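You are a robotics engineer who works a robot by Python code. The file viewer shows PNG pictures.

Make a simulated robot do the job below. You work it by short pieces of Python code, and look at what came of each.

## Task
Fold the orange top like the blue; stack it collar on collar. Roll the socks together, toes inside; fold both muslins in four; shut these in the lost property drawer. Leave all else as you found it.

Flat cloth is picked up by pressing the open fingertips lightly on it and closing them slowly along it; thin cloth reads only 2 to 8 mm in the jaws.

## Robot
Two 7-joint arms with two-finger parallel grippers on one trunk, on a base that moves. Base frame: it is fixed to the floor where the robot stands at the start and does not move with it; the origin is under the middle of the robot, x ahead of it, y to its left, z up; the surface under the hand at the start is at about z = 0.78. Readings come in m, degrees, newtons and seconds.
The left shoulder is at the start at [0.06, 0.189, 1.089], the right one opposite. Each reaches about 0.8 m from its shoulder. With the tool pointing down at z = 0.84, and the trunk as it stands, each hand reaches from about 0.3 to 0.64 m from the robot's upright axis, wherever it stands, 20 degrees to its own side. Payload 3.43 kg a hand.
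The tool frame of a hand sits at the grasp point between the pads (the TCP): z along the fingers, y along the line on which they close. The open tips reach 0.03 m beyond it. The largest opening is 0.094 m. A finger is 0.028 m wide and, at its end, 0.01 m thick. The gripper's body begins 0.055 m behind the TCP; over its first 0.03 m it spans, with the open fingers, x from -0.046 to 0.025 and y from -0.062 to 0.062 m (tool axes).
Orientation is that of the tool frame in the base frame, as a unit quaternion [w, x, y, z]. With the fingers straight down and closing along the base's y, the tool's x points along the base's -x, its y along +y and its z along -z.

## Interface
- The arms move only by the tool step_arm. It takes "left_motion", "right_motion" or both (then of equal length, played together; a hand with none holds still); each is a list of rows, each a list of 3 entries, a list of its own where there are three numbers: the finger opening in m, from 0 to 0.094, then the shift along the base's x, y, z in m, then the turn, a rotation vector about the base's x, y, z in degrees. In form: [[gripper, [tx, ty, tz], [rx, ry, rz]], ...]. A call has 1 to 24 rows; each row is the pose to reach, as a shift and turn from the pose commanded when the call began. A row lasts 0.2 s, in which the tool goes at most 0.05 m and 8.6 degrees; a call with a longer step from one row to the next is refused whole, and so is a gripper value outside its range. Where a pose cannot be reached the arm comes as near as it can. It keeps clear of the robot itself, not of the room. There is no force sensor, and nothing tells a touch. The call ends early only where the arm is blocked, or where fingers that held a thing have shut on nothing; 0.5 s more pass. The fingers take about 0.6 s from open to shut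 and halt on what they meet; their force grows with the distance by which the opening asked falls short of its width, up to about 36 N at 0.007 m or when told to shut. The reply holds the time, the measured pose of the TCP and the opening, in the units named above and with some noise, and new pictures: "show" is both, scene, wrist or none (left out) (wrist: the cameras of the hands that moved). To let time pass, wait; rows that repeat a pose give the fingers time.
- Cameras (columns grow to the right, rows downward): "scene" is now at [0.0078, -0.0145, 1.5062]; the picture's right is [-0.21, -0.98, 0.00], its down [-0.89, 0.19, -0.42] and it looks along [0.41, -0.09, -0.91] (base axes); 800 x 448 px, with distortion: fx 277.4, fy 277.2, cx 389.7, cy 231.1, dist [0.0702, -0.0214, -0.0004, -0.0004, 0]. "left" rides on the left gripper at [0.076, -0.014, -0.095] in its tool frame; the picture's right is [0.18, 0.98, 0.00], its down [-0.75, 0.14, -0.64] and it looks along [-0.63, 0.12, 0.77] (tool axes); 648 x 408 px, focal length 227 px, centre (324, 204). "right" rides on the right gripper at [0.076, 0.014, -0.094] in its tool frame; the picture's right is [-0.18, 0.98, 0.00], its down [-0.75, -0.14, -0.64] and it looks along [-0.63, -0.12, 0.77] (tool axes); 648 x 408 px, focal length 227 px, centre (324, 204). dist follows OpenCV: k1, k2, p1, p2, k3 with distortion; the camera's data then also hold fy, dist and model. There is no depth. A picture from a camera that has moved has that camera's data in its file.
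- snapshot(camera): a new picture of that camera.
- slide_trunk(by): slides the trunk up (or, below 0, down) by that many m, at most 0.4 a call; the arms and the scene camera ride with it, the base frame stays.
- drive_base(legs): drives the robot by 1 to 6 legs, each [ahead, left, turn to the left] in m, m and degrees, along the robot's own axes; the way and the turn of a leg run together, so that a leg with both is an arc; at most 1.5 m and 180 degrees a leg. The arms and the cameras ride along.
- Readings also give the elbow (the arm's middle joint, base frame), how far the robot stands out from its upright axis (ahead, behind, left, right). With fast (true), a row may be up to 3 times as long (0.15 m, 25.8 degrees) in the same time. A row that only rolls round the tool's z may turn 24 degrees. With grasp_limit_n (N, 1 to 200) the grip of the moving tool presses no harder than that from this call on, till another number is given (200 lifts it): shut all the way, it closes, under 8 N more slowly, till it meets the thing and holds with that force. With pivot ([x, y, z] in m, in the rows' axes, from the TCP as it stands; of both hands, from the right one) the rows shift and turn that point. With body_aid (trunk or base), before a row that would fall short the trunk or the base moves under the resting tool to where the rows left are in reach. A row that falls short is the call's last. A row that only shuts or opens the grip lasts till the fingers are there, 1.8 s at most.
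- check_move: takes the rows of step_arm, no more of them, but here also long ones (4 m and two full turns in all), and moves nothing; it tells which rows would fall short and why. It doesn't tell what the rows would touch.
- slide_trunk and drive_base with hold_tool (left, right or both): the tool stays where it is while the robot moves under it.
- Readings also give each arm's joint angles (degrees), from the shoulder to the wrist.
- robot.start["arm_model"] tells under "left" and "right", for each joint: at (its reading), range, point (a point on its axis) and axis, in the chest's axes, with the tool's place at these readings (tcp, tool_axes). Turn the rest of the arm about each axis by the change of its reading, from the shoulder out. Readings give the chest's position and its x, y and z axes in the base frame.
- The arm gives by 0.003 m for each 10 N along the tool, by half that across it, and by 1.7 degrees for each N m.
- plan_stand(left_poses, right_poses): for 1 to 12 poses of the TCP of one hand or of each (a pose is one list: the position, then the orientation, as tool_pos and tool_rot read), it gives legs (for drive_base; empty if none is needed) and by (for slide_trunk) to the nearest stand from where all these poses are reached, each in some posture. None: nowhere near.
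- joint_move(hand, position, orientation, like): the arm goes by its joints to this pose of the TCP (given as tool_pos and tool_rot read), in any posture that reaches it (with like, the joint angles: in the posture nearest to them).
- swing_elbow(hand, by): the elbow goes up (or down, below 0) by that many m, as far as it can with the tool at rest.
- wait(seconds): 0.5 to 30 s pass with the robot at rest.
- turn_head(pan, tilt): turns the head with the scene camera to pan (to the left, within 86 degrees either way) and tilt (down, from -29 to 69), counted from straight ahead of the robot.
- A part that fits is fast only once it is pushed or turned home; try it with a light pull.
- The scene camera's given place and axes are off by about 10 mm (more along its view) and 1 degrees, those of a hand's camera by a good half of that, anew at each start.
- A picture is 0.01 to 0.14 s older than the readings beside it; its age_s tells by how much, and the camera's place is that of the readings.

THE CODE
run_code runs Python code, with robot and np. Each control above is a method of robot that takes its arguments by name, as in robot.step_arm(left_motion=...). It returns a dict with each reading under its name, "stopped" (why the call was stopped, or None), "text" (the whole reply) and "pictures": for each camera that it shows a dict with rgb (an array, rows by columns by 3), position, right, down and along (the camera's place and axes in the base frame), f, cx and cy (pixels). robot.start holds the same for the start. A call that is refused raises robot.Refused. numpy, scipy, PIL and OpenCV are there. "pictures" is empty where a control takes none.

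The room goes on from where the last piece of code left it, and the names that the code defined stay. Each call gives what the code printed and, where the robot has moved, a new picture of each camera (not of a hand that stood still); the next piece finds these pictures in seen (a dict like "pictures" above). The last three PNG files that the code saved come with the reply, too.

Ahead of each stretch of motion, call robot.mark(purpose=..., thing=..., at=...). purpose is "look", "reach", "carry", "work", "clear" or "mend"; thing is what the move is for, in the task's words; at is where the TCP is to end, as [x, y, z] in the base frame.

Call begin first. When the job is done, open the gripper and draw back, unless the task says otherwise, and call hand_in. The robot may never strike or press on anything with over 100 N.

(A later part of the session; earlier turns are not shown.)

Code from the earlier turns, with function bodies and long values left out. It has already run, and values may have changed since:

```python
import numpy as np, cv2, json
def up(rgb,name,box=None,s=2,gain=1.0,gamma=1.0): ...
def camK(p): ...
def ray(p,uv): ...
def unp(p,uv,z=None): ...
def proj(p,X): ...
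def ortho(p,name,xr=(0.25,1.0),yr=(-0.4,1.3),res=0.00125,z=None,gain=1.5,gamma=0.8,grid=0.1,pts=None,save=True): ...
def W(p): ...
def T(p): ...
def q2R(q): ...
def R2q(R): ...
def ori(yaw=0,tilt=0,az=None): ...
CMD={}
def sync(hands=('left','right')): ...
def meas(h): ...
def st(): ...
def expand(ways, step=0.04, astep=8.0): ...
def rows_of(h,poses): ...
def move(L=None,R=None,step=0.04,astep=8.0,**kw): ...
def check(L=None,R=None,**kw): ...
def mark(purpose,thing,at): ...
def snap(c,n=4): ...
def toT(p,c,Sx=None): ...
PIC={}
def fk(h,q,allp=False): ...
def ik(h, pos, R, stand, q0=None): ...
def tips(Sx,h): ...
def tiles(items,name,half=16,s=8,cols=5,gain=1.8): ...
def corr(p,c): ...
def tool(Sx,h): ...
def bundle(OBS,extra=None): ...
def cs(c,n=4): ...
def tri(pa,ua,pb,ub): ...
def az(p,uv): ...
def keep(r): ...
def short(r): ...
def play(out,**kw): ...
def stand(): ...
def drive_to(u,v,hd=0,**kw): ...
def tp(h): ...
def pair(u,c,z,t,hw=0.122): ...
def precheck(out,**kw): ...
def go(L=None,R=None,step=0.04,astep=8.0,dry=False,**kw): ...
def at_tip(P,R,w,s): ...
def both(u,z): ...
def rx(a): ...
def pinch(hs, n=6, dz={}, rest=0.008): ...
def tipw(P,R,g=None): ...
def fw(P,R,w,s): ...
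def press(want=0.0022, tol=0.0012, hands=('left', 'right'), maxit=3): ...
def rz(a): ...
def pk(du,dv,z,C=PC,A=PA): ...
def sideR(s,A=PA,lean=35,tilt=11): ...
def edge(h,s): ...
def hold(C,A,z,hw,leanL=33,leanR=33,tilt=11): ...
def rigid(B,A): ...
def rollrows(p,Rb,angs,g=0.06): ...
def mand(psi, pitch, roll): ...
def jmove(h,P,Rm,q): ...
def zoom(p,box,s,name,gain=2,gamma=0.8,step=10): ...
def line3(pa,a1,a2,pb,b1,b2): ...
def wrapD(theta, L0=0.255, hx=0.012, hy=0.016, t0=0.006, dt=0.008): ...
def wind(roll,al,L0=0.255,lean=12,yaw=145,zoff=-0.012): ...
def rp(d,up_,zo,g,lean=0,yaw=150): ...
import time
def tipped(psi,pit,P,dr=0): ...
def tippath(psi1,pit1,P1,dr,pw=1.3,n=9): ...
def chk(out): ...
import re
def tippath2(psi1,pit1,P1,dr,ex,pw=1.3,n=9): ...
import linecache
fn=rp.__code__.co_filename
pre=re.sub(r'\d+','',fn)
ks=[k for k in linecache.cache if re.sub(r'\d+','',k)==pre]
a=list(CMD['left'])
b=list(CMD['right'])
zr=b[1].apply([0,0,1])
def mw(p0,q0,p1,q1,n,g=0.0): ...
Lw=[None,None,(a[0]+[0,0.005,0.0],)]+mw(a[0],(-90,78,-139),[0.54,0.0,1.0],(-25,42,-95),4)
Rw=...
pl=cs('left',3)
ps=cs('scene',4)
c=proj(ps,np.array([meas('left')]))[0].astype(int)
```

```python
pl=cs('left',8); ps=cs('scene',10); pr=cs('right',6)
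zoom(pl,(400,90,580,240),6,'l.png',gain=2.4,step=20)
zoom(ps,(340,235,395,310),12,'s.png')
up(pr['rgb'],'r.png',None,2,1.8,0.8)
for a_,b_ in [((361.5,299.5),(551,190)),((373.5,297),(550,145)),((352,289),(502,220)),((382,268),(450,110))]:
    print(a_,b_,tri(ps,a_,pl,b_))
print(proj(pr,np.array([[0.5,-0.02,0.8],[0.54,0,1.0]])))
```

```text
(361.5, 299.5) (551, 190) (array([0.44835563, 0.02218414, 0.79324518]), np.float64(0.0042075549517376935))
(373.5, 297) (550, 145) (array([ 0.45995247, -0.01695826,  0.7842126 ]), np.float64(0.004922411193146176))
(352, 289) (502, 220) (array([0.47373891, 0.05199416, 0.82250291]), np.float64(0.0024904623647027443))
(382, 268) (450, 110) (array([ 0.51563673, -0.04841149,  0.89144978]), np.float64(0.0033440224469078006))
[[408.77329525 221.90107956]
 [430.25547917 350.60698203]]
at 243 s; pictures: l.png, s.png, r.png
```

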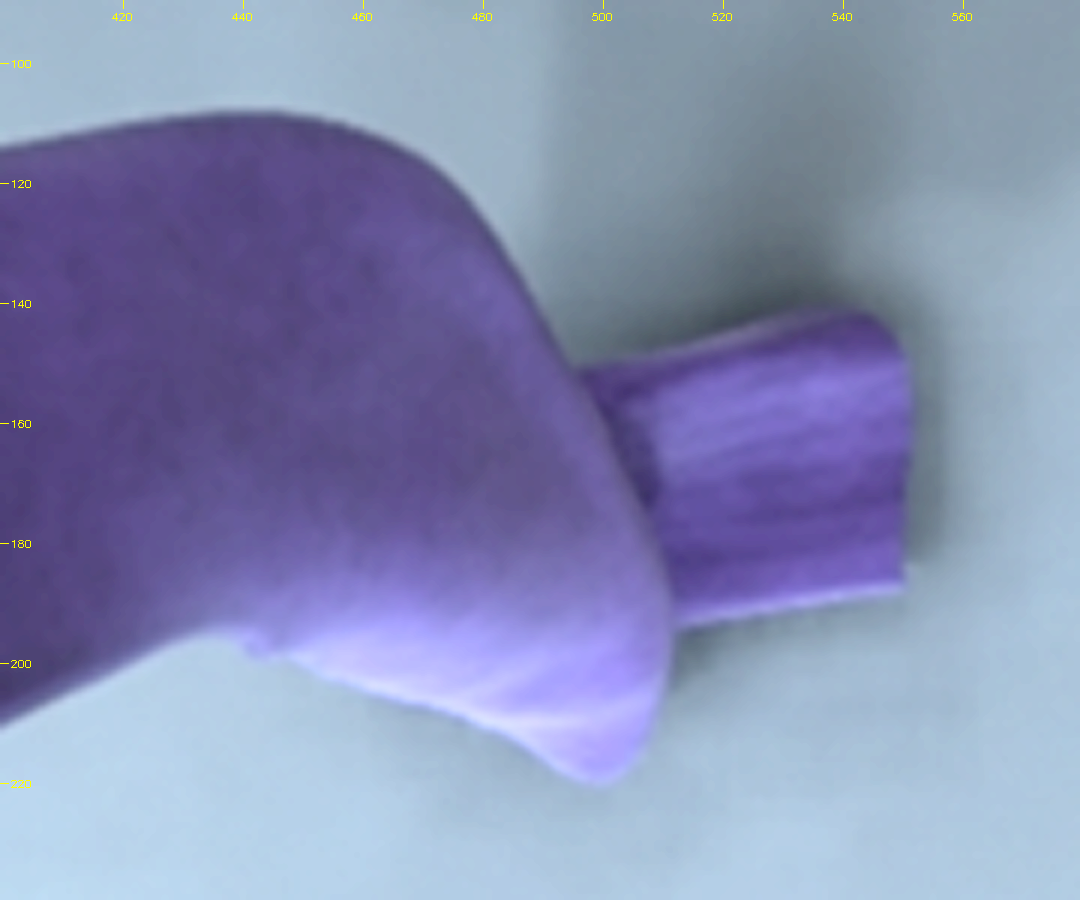

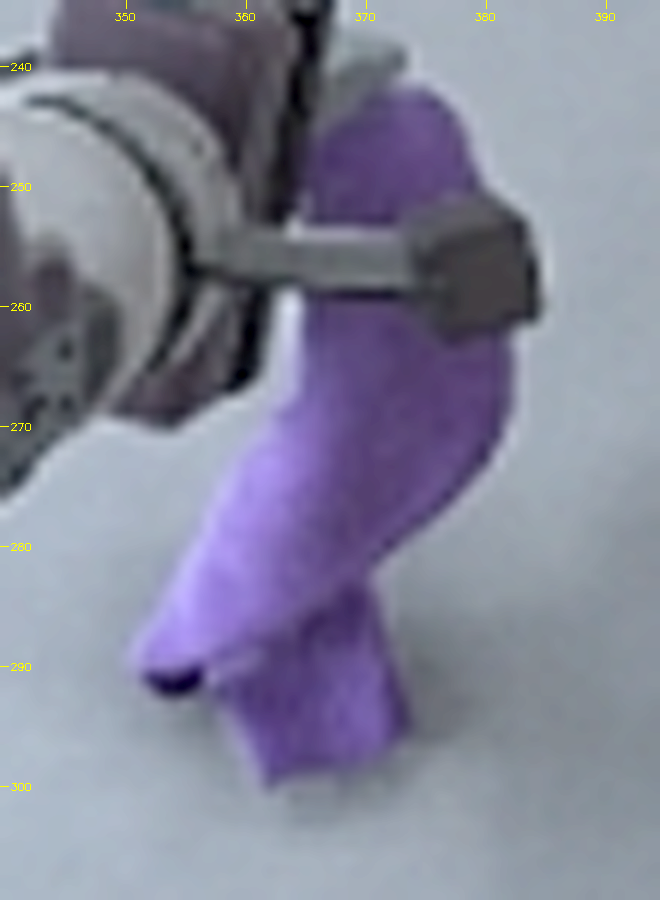

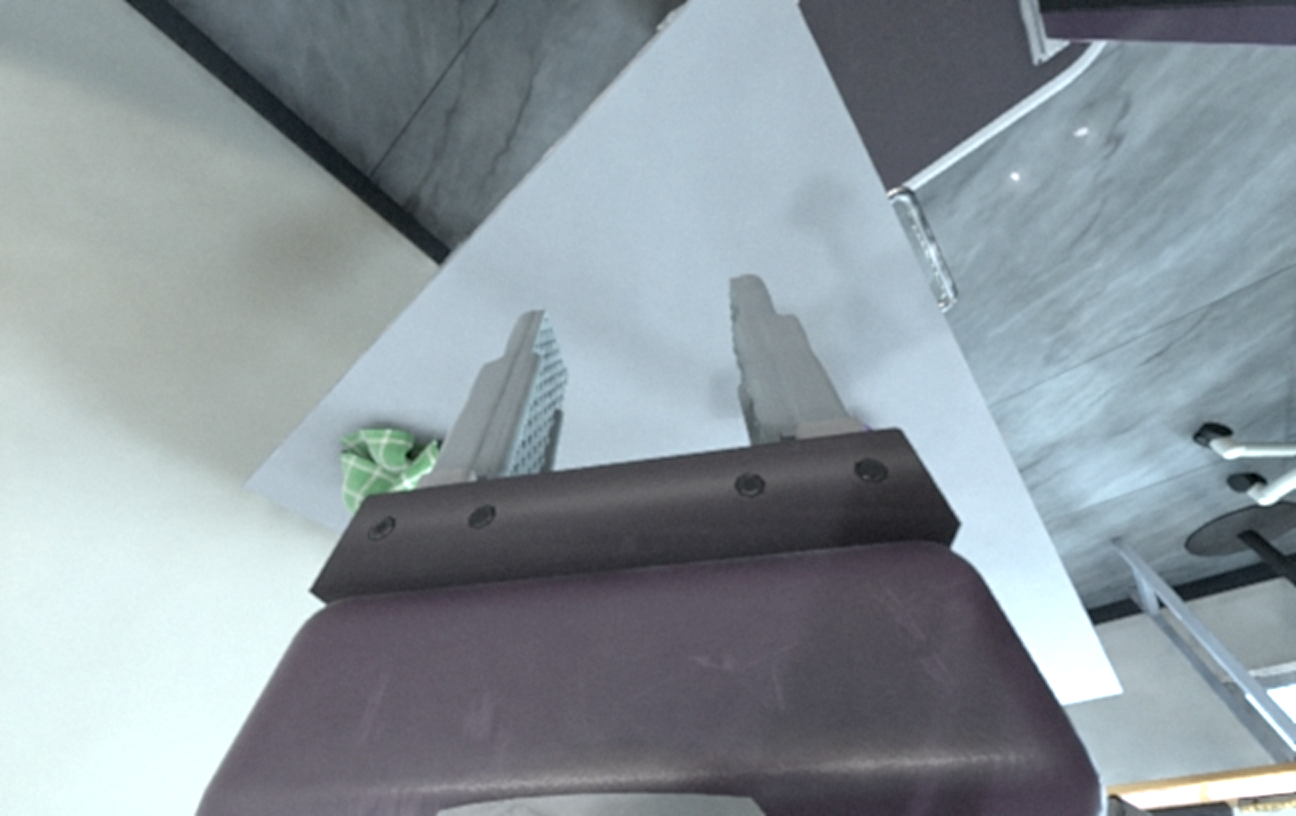

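```python
go(L=[([0.55,0.0,1.075],mand(-25,42,-90),0.0)],step=0.02)
st(); time.sleep(1.5)
pl=cs('left',6); ps=cs('scene',8)
zoom(pl,(290,70,590,270),4,'l.png',gain=2.4,step=20)
zoom(ps,(330,215,400,300),11,'s.png')
```

```text
left T [ 5.5000e-01 -7.0000e-04  1.0748e+00] err [ 0.  -0.7 -0.2] z [ 0.67 -0.31 -0.67] y [-0.61  0.28 -0.74] w 0.0084 [-11.9, 9.7, 57.0, 102.1, -16.1, -37.2, 94.1]
right T [ 0.4805 -0.2915  1.0009] err [ 0.5 -1.5  0.9] z [ 0.01 -0.   -1.  ] y [-0.87  0.5  -0.01] w 0.0602 [5.8, 21.6, 48.5, 91.9, 0.2, 17.6, -66.1]
baseT [ 0.081 -0.068] -0.1 chest z 1.2841 head [0.0, 55.0] t 244.5
at 247 s; pictures: scene, left, l.png, s.png
```

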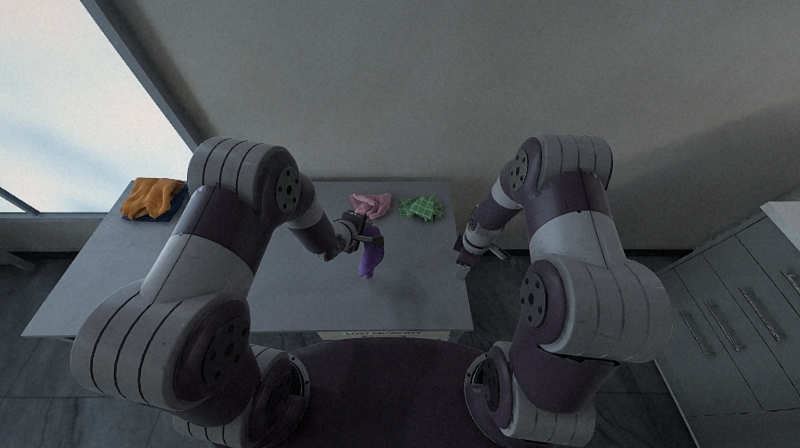

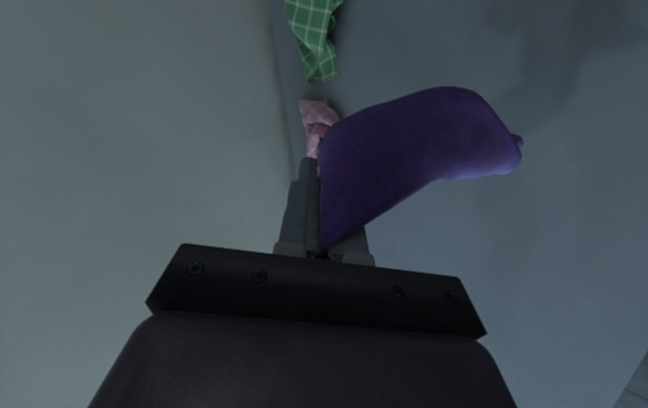

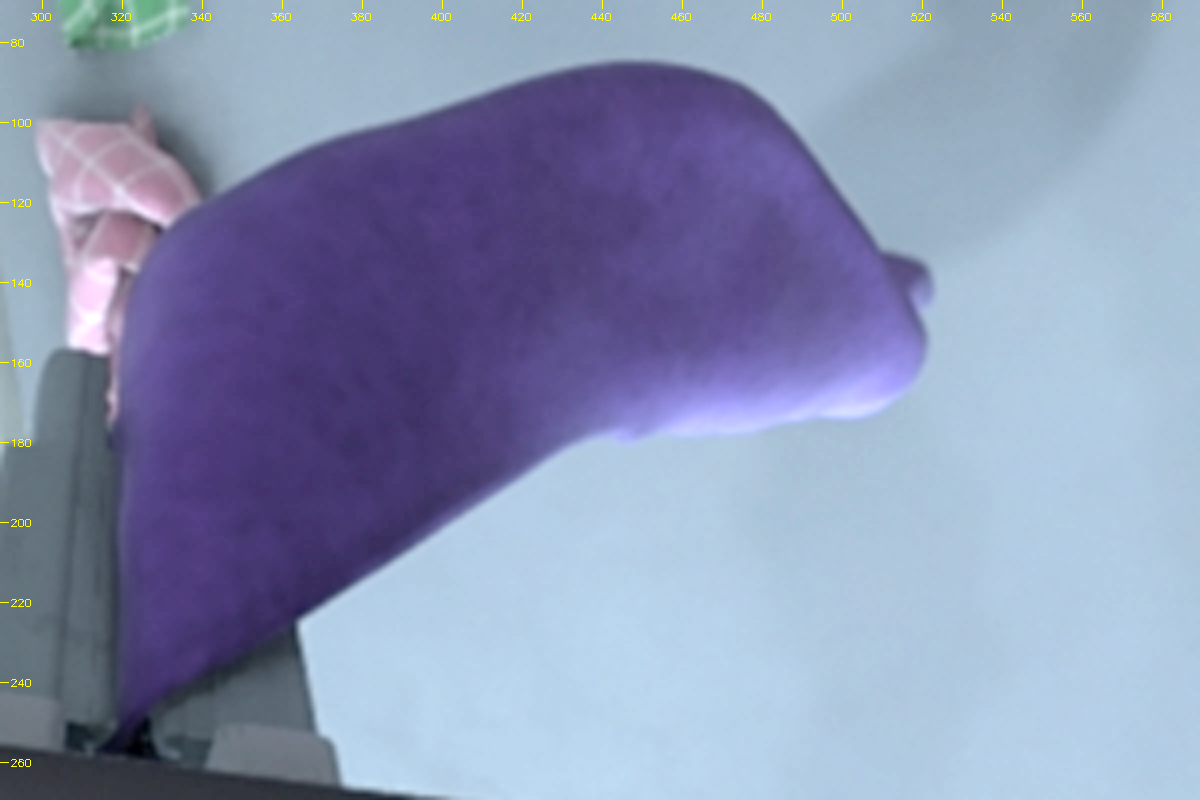

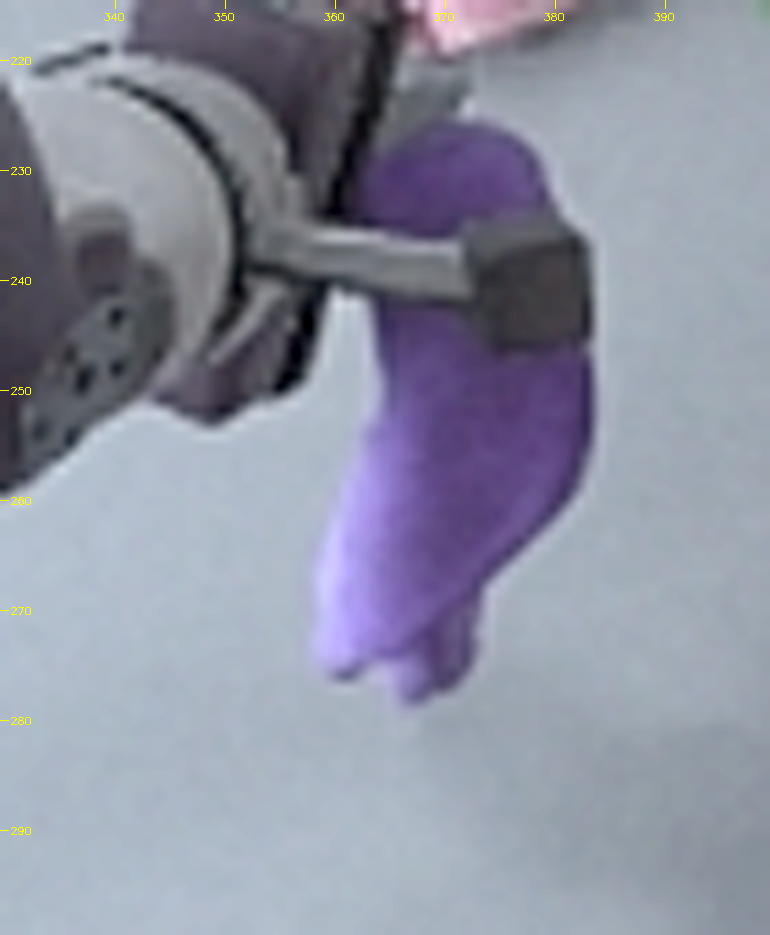

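```python
pl=cs('left',6); ps=cs('scene',8)
for a_,b_ in [((367,278),(522,143)),((372.5,274),(515,133)),((360,276),(516,170)),((383,256),(465,88)),((363,253),(446,179))]:
    print(a_,b_,tri(ps,a_,pl,b_))
zoom(pl,(420,100,550,200),8,'l.png',gain=2.2,step=20)
zoom(ps,(345,240,395,290),18,'s.png')
for k in ('0scene','1scene','2scene','3scene'):
    pass
ortho(PIC['3scene'],'o.png',xr=(0.3,1.0),yr=(-0.4,0.5),res=0.001)
```

```text
(367, 278) (522, 143) (array([4.96822504e-01, 3.81832173e-04, 8.56957764e-01]), np.float64(0.0010084620444929028))
(372.5, 274) (515, 133) (array([ 0.49845076, -0.01602876,  0.88567283]), np.float64(0.007395259769077605))
(360, 276) (516, 170) (array([0.49360519, 0.02135591, 0.87989389]), np.float64(0.0014912530629103925))
(383, 256) (465, 88) (array([ 0.51704247, -0.05344877,  0.96844315]), np.float64(0.0026895013478476053))
(363, 253) (446, 179) (array([0.51380256, 0.00320106, 0.99321537]), np.float64(5.667979482006618e-05))
at 248 s; pictures: l.png, s.png, o.png
```

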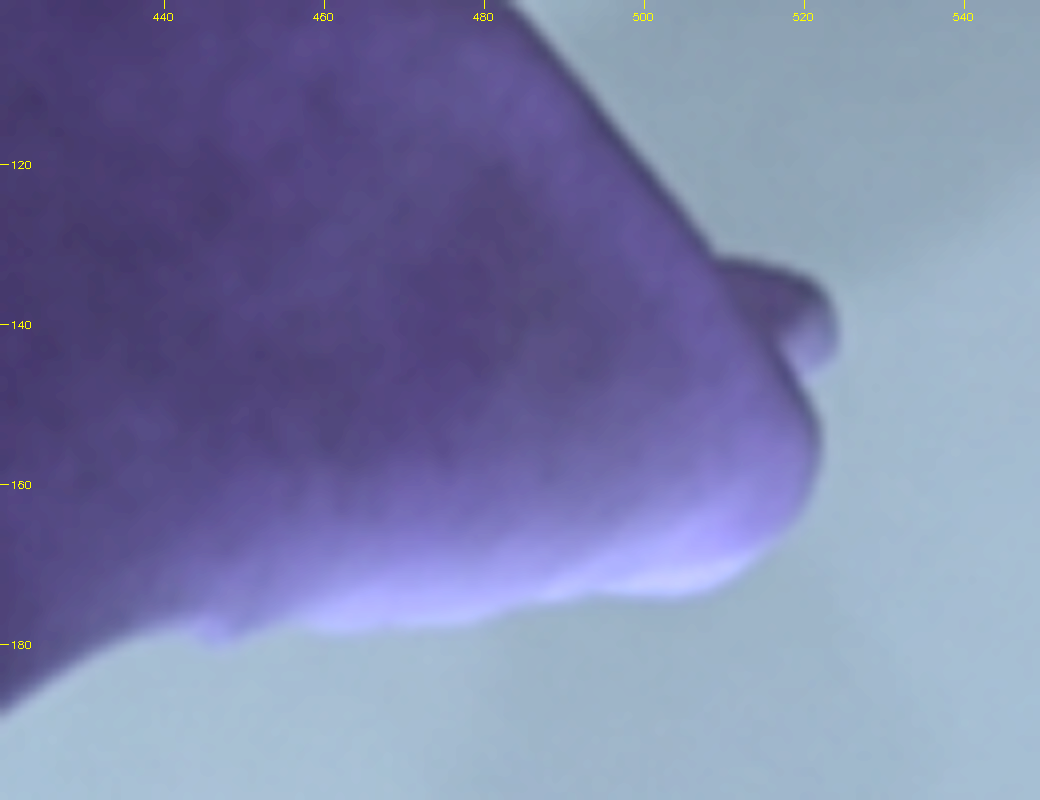

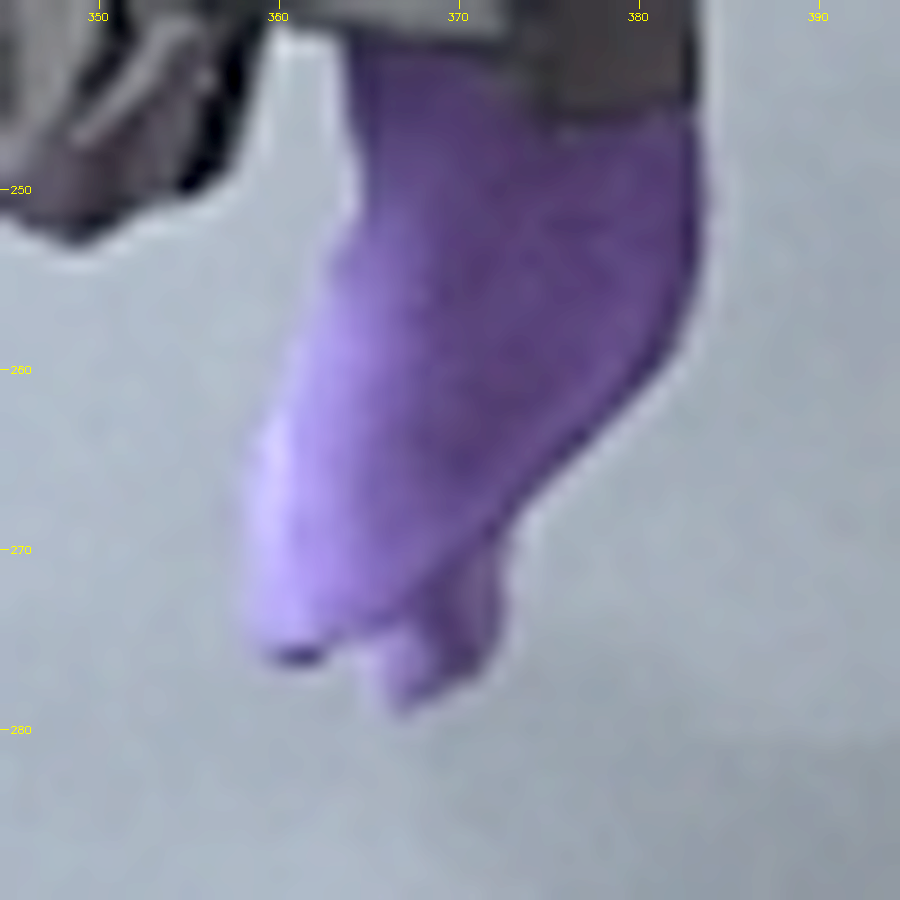

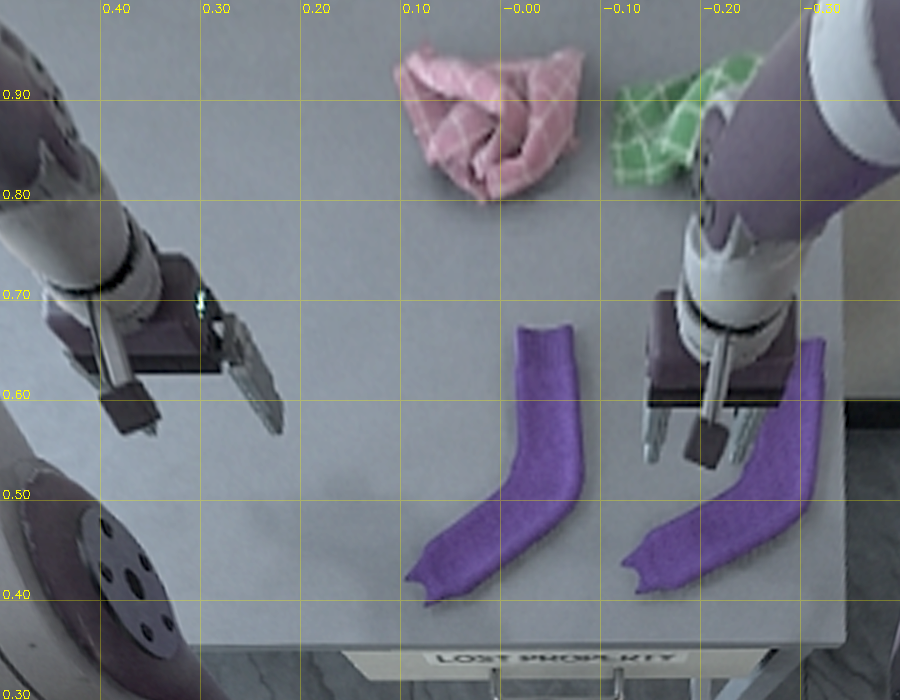

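```python
mark('carry','socks',[0.575,0.21,0.83])
go(L=[([0.55,-0.06,1.03],mand(-20,42,-90),0.0),([0.555,-0.05,0.99],mand(-15,42,-90),0.0),([0.585,0.03,0.92],mand(-8,42,-90),0.0),([0.59,0.12,0.86],mand(-3,42,-90),0.0),([0.58,0.21,0.828],mand(0,42,-90),0.0)],step=0.022)
st()
pl=cs('left',4); ps=cs('scene',8)
up(pl['rgb'],'l.png',None,2,2.0,0.8)
ortho(ps,'o.png',xr=(0.33,0.8),yr=(-0.25,0.4),res=0.0006)
```

```text
left T [0.5795 0.2104 0.8276] err [-0.5  0.4 -0.4] z [ 0.74 -0.   -0.67] y [-0.67 -0.   -0.74] w 0.0084 [17.8, 65.7, 56.2, 58.0, -17.9, -48.0, 90.1]
right T [ 0.4808 -0.2911  1.0009] err [ 0.8 -1.1  0.9] z [ 0.01 -0.   -1.  ] y [-0.87  0.5  -0.01] w 0.0602 [5.8, 21.5, 48.5, 92.0, 0.2, 17.5, -66.1]
baseT [ 0.081 -0.068] -0.1 chest z 1.284 head [0.0, 55.0] t 252.9
at 254 s; pictures: scene, left, l.png, o.png
```

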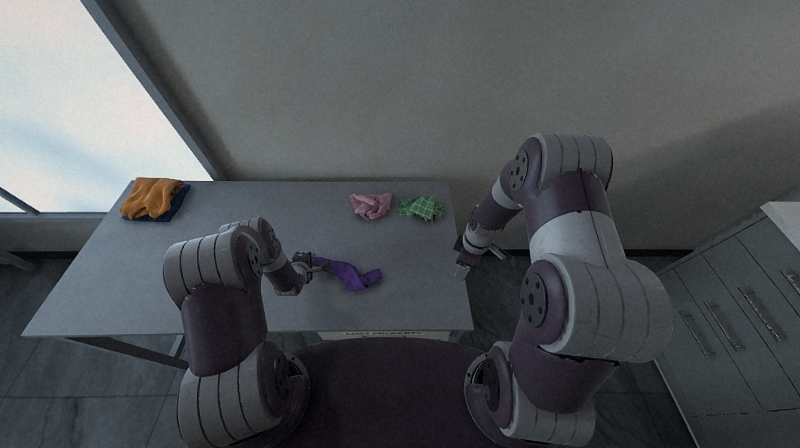

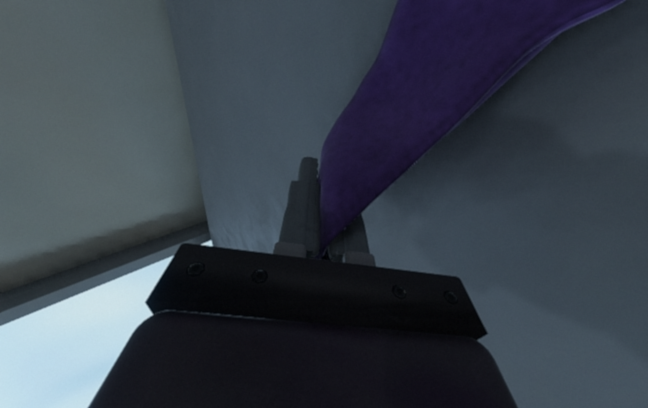

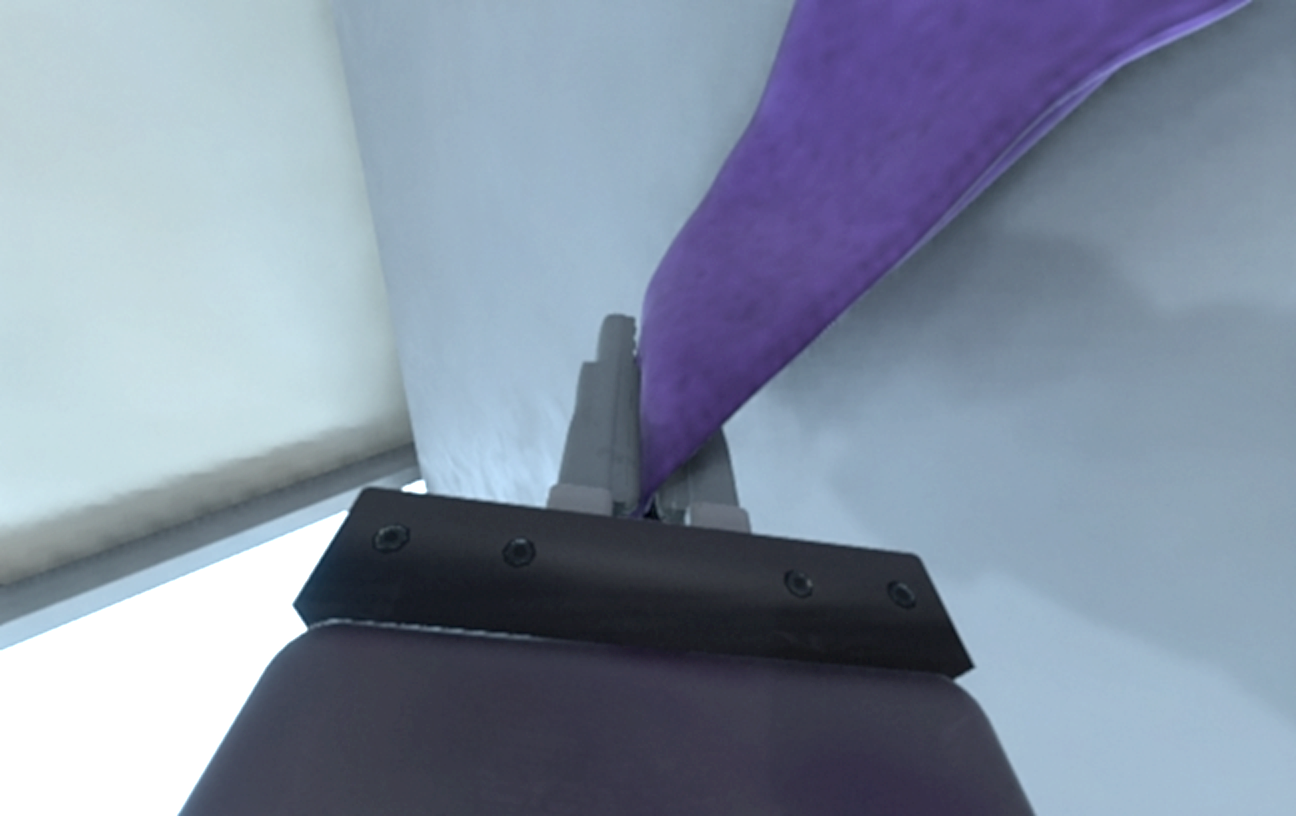

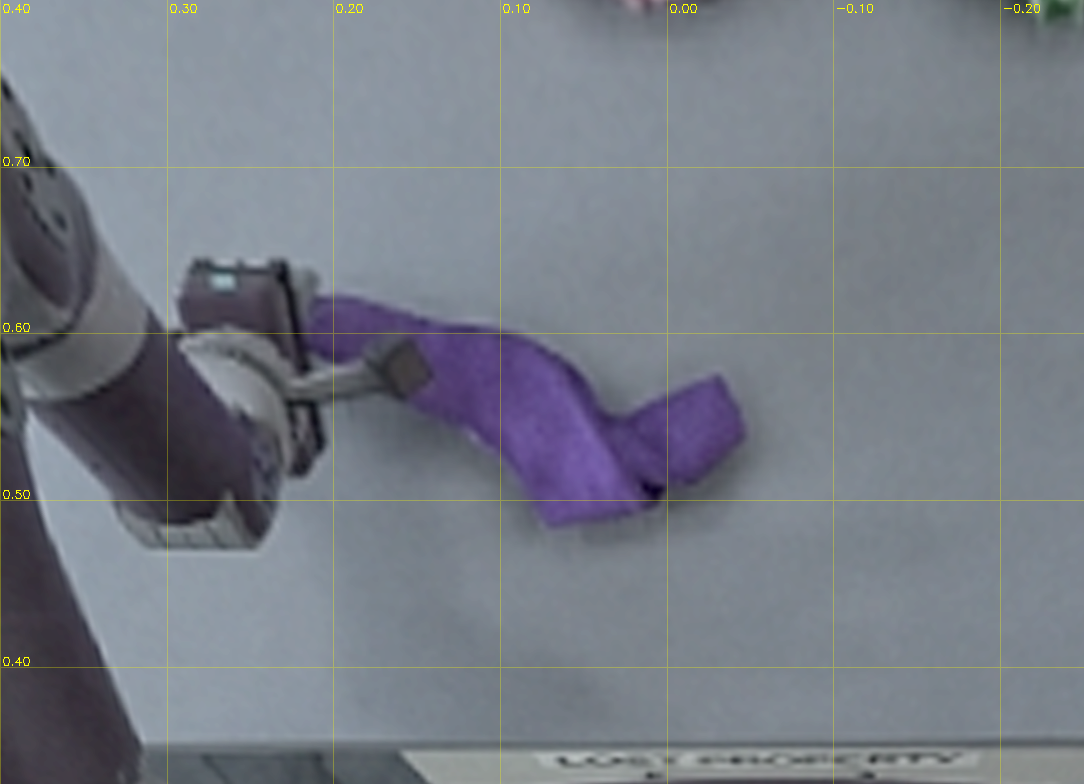

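```python
mark('reach',"socks' cuffs",[0.52,-0.02,0.9])
go(R=[([0.5,-0.12,0.96],ori(25,0),0.05),([0.52,-0.015,0.9],ori(0,0),0.05)])
st()
pr=cs('right',6)
up(pr['rgb'],'r.png',None,2,1.8,0.8)
zoom(pr,(180,40,440,220),5,'r2.png',gain=2.2,step=20)
```

```text
left T [0.5796 0.2108 0.8275] err [-0.4  0.8 -0.5] z [ 0.74 -0.   -0.67] y [-0.67 -0.   -0.74] w 0.0084 [17.6, 65.6, 56.3, 58.1, -17.7, -48.1, 90.0]
right T [ 0.5207 -0.0153  0.9009] err [ 0.7 -0.3  0.9] z [-0.   -0.01 -1.  ] y [-0.    1.   -0.01] w 0.0502 [-32.8, 56.7, 35.8, 59.7, -0.2, 28.0, 33.0]
baseT [ 0.081 -0.068] -0.1 chest z 1.284 head [0.0, 55.0] t 256.0
at 256 s; pictures: scene, right, r.png, r2.png
```

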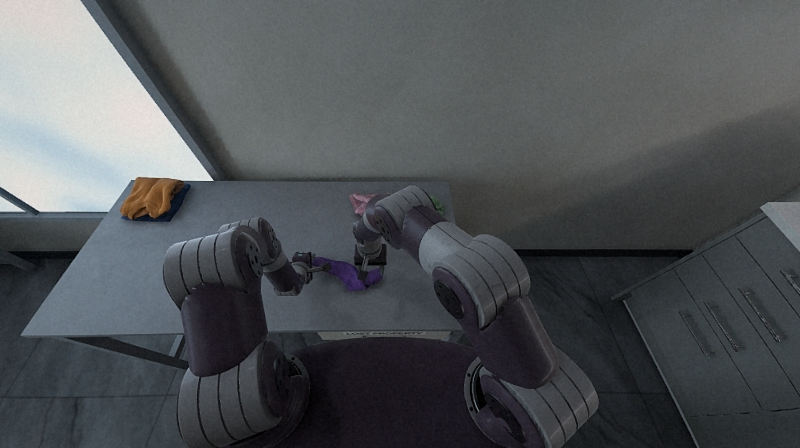

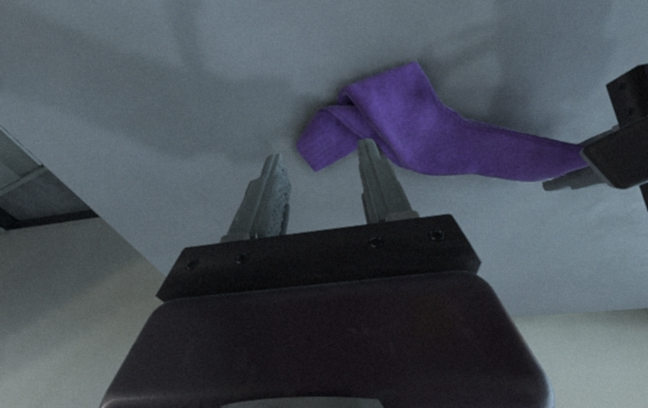

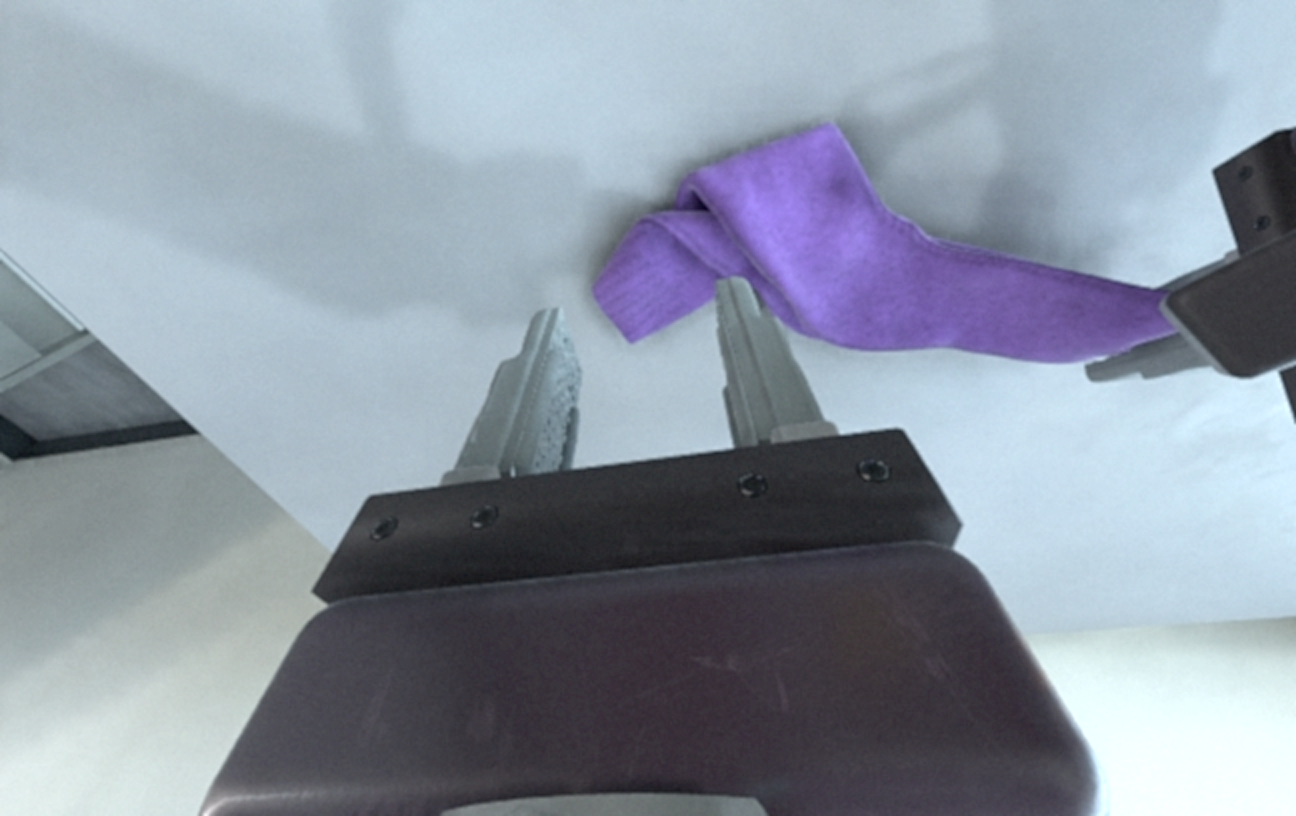

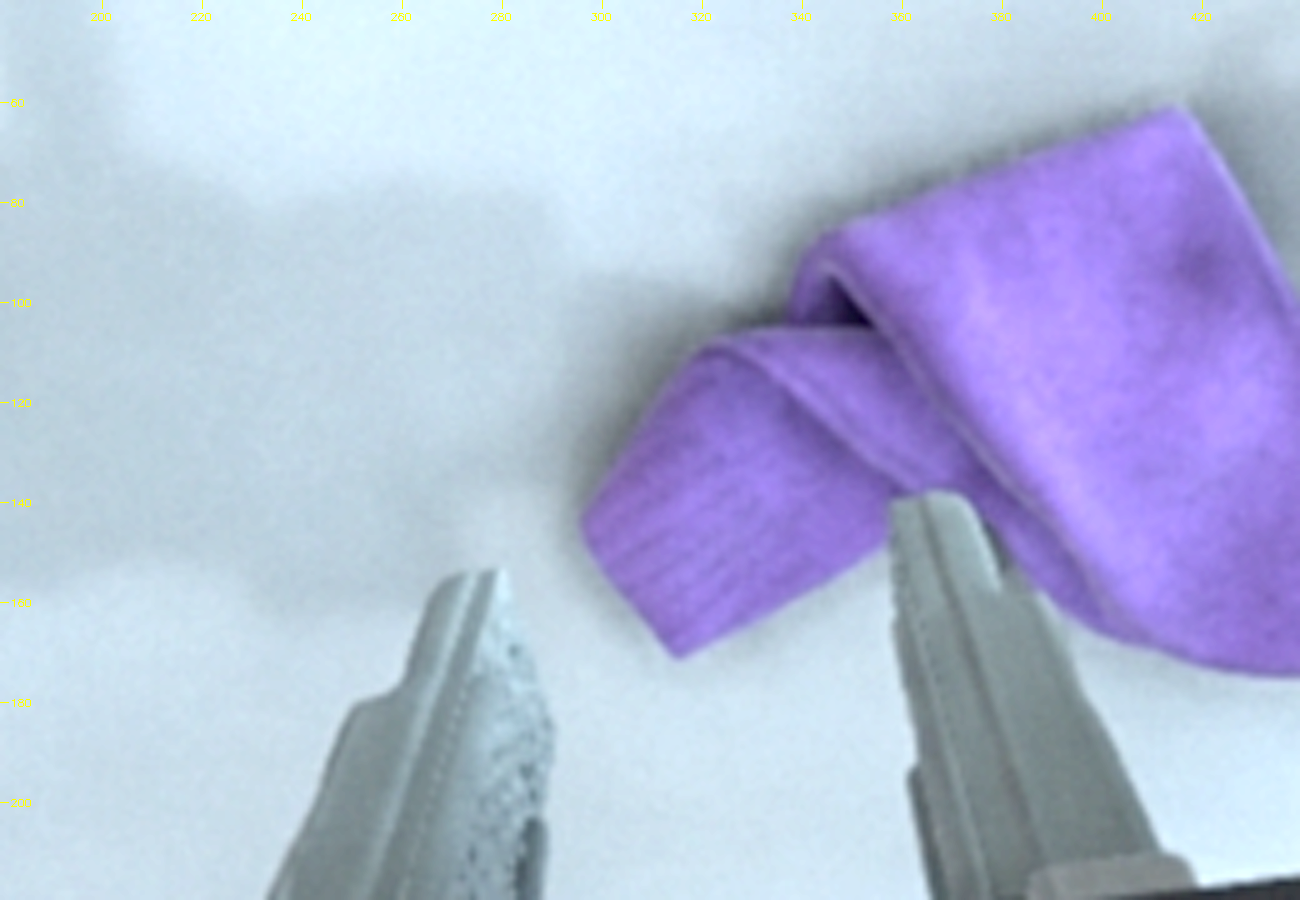

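```python
c1=unp(pr,(296,144),0.782); c2=unp(pr,(315.5,171),0.782); c3=unp(pr,(356,150),0.782); print(c1,c2,c3)
for uv in[(415,61),(342,90),(320,109),(440,175),(460,118)]: print(uv,unp(pr,uv,0.79).round(3))
ortho(pr,'o.png',xr=(0.42,0.68),yr=(-0.1,0.26),res=0.0004,z=0.783,grid=0.02)
```

```text
[ 0.54114425 -0.04802897  0.782     ] [ 0.57703324 -0.03418397  0.782     ] [0.55877452 0.01385855 0.782     ]
(415, 61) [0.484 0.067 0.79 ]
(342, 90) [0.496 0.006 0.79 ]
(320, 109) [ 0.508 -0.016  0.79 ]
(440, 175) [0.601 0.103 0.79 ]
(460, 118) [0.539 0.113 0.79 ]
at 256 s; pictures: o.png
```

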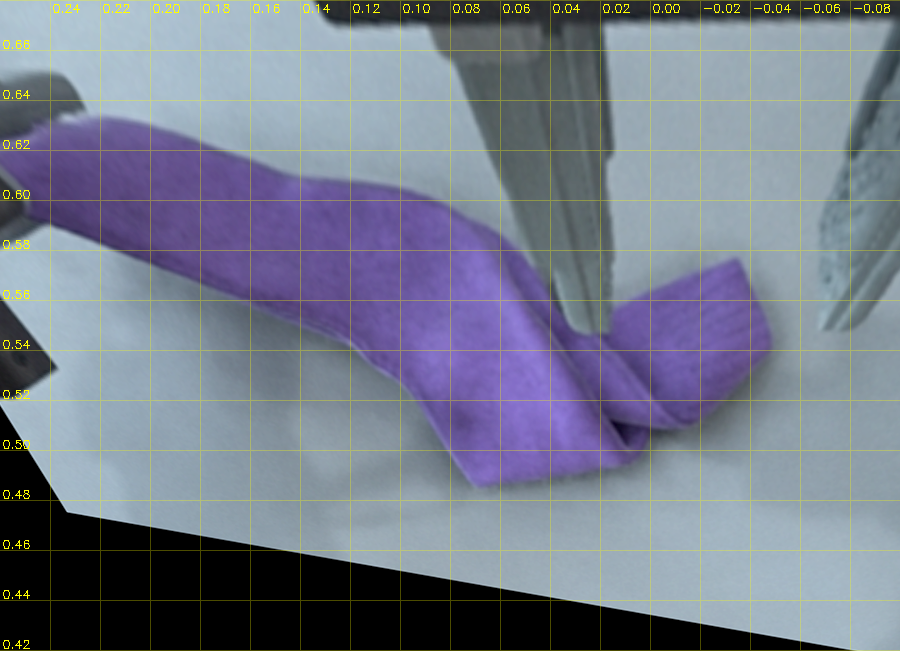

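```python
mark('mend','socks',[0.56,0.1,1.09])
go(L=[([0.575,0.17,0.92],mand(0,40,-85),0.0),([0.56,0.1,1.09],mand(-15,35,-60),0.0)],R=[([0.5,-0.08,0.97],ori(40,15,80),0.05),([0.48,-0.12,1.02],ori(80,48,80),0.094)],step=0.035)
st(); time.sleep(1.5)
pr=cs('right',4); ps=cs('scene',6); pl=cs('left',4)
up(pr['rgb'][::-1,::-1].copy(),'r.png',(150,150,500,408),4,2.6,0.7)
up(pl['rgb'],'l.png',(250,0,648,300),3,2.2,0.8)
zoom(ps,(290,210,380,300),10,'s.png')
```

```text
left T [0.5605 0.1007 1.09  ] err [0.5 0.7 0. ] z [ 0.79 -0.21 -0.58] y [-0.35  0.61 -0.71] w 0.0084 [5.4, 6.9, 60.5, 103.8, -23.2, -46.6, 64.3]
right T [ 0.4808 -0.1209  1.0206] err [ 0.8 -0.9  0.6] z [ 0.13  0.73 -0.67] y [-0.99  0.17 -0.  ] w 0.094 [2.6, 2.5, 96.0, 55.2, 74.2, 50.3, -145.2]
baseT [ 0.081 -0.068] -0.1 chest z 1.284 head [0.0, 55.0] t 259.5
at 262 s; pictures: scene, right, left, r.png, l.png, s.png
```

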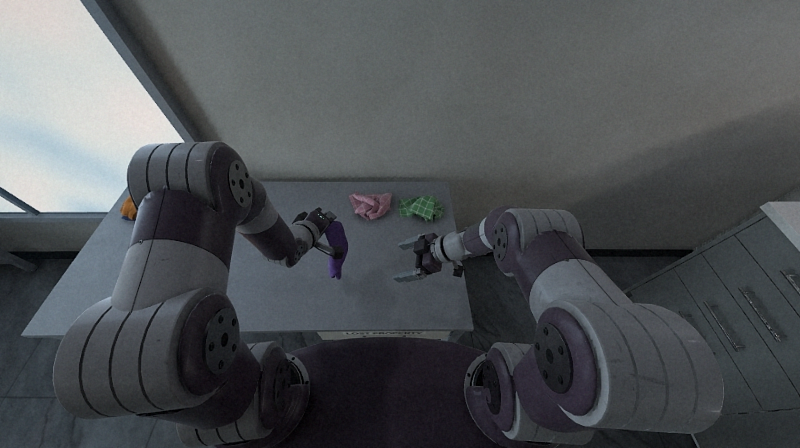

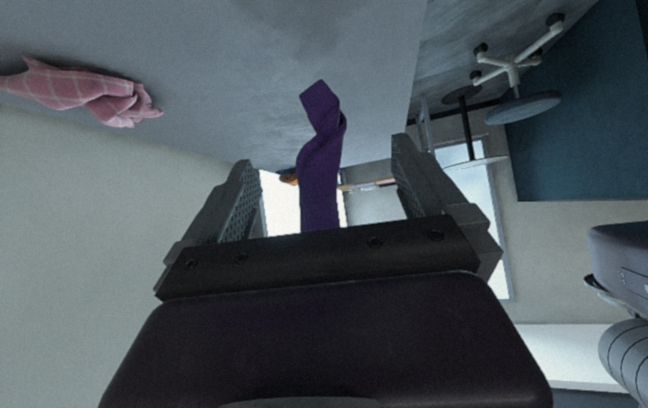

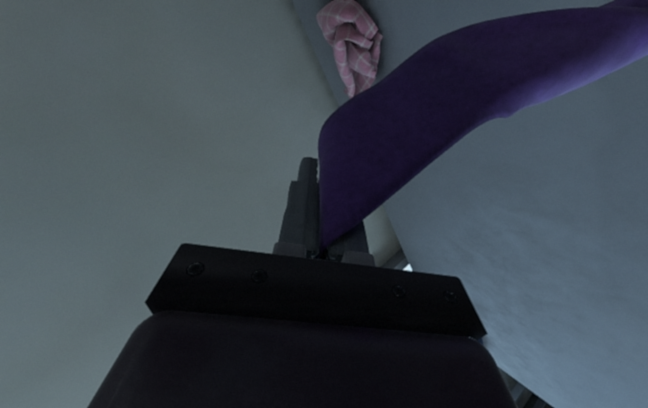

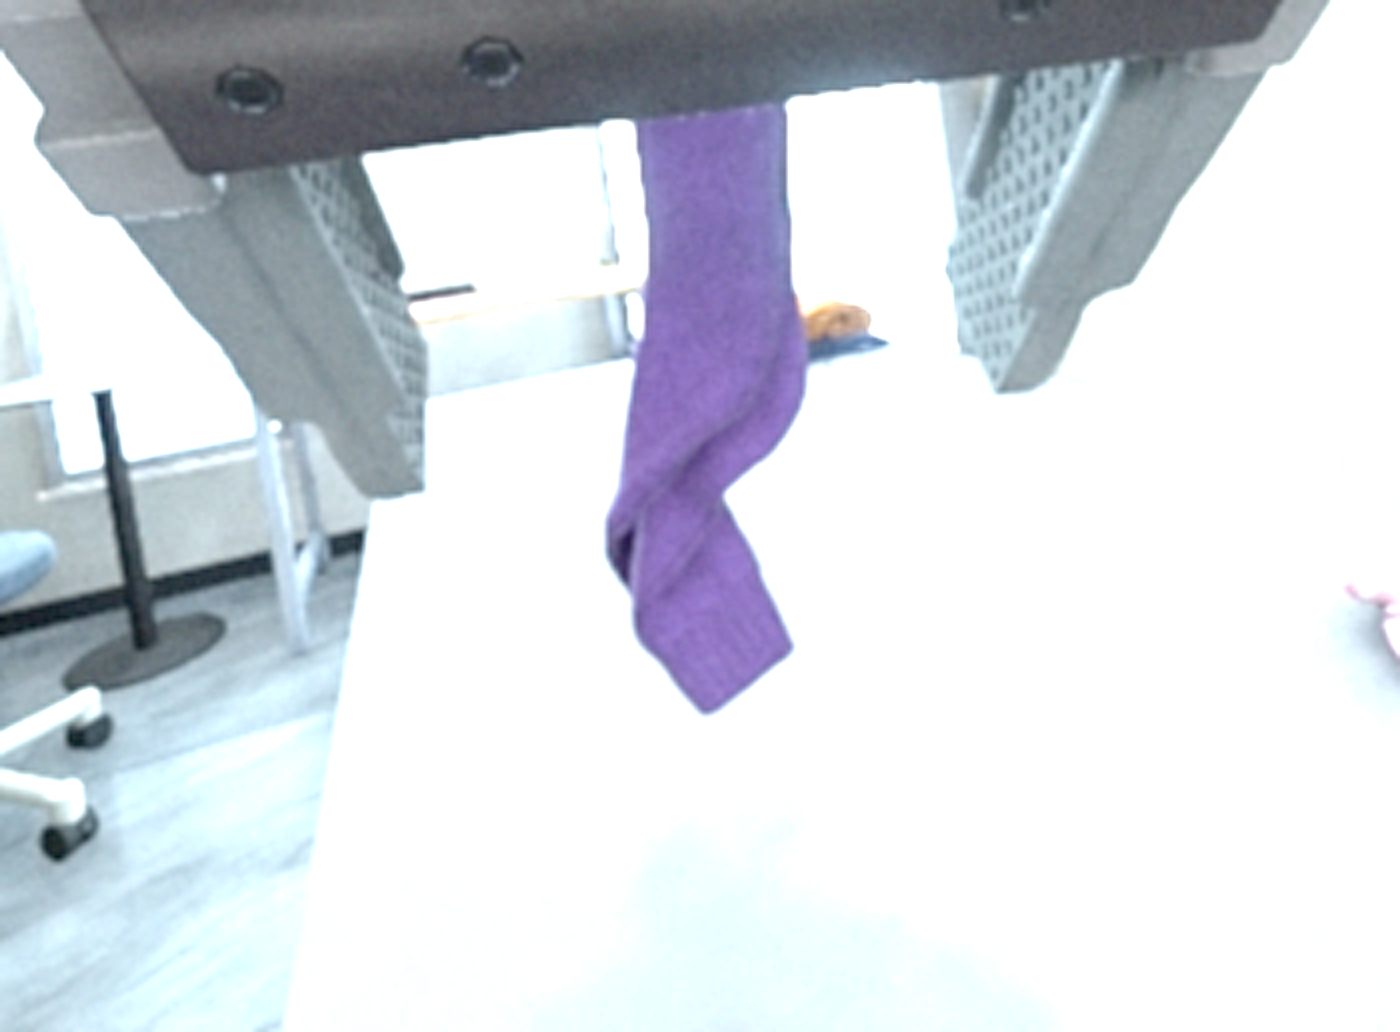

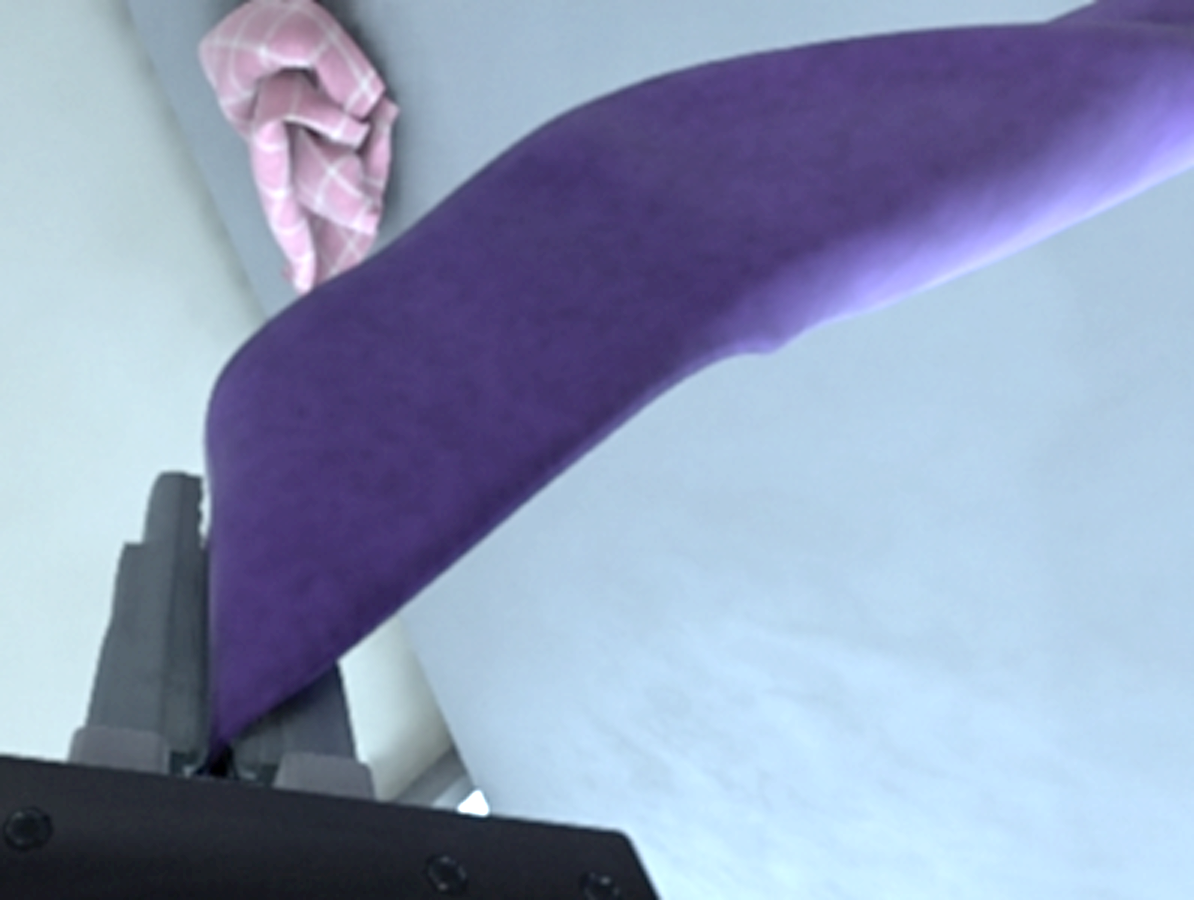

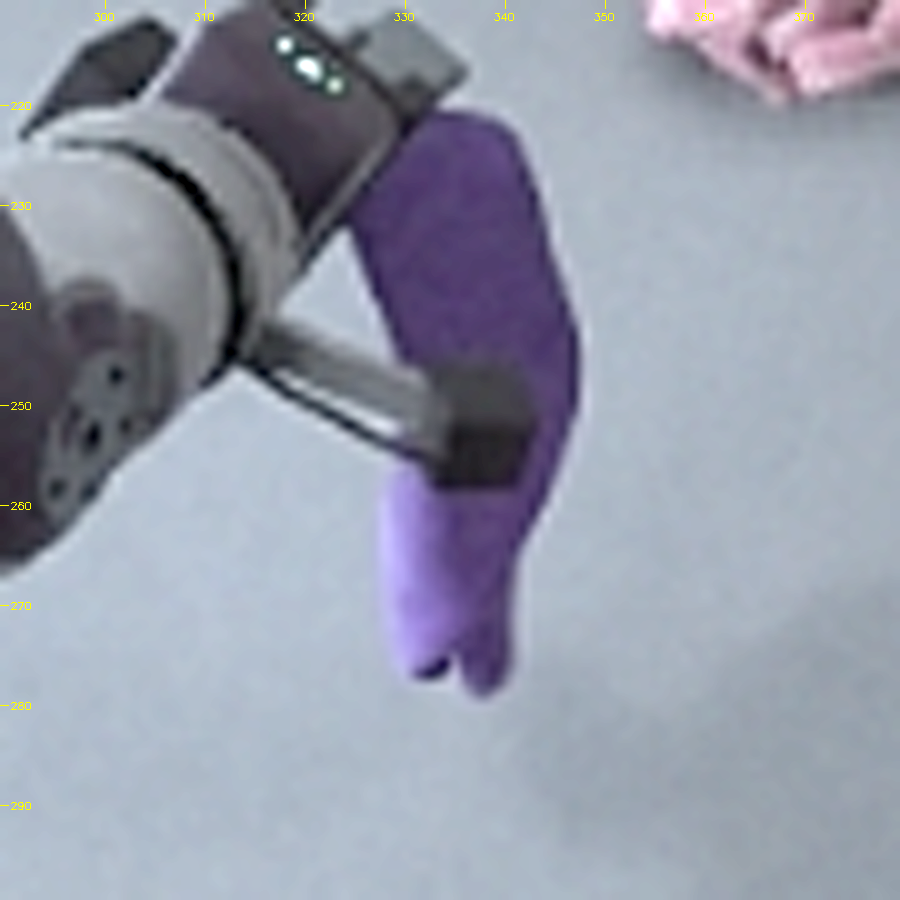

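```python
mark('mend','socks',[0.57,-0.07,0.83])
go(L=[([0.55,0.17,1.07],mand(-5,40,10),0.0),([0.55,0.19,1.03],mand(0,42,60),0.0),([0.555,0.16,0.985],mand(0,42,80),0.0),([0.57,0.09,0.92],mand(0,42,90),0.0),([0.575,0.01,0.86],mand(0,42,90),0.0),([0.57,-0.07,0.828],mand(0,42,90),0.0)],
   R=[([0.48,-0.25,1.02],ori(50,15,80),0.07),([0.48,-0.3,1.0],ori(10,0),0.05),None,None,None,None],step=0.022)
st()
pl=cs('left',4); ps=cs('scene',8)
up(pl['rgb'],'l.png',None,2,2.0,0.8)
ortho(ps,'o.png',xr=(0.33,0.8),yr=(-0.25,0.4),res=0.0006)
```

```text
left T [ 0.5695 -0.0713  0.8272] err [-0.5 -1.3 -0.8] z [ 0.74  0.   -0.67] y [ 0.67 -0.    0.74] w 0.0084 [-35.1, 66.2, 60.1, 43.9, 41.4, -40.5, -98.7]
right T [ 0.4805 -0.3006  1.0003] err [ 0.5 -0.6  0.3] z [ 0.01  0.   -1.  ] y [-0.18  0.98  0.  ] w 0.05 [7.2, 17.1, 56.6, 85.7, 0.3, 20.3, -17.7]
baseT [ 0.081 -0.068] -0.1 chest z 1.2841 head [0.0, 55.0] t 269.8
at 270 s; pictures: scene, right, left, l.png, o.png
```

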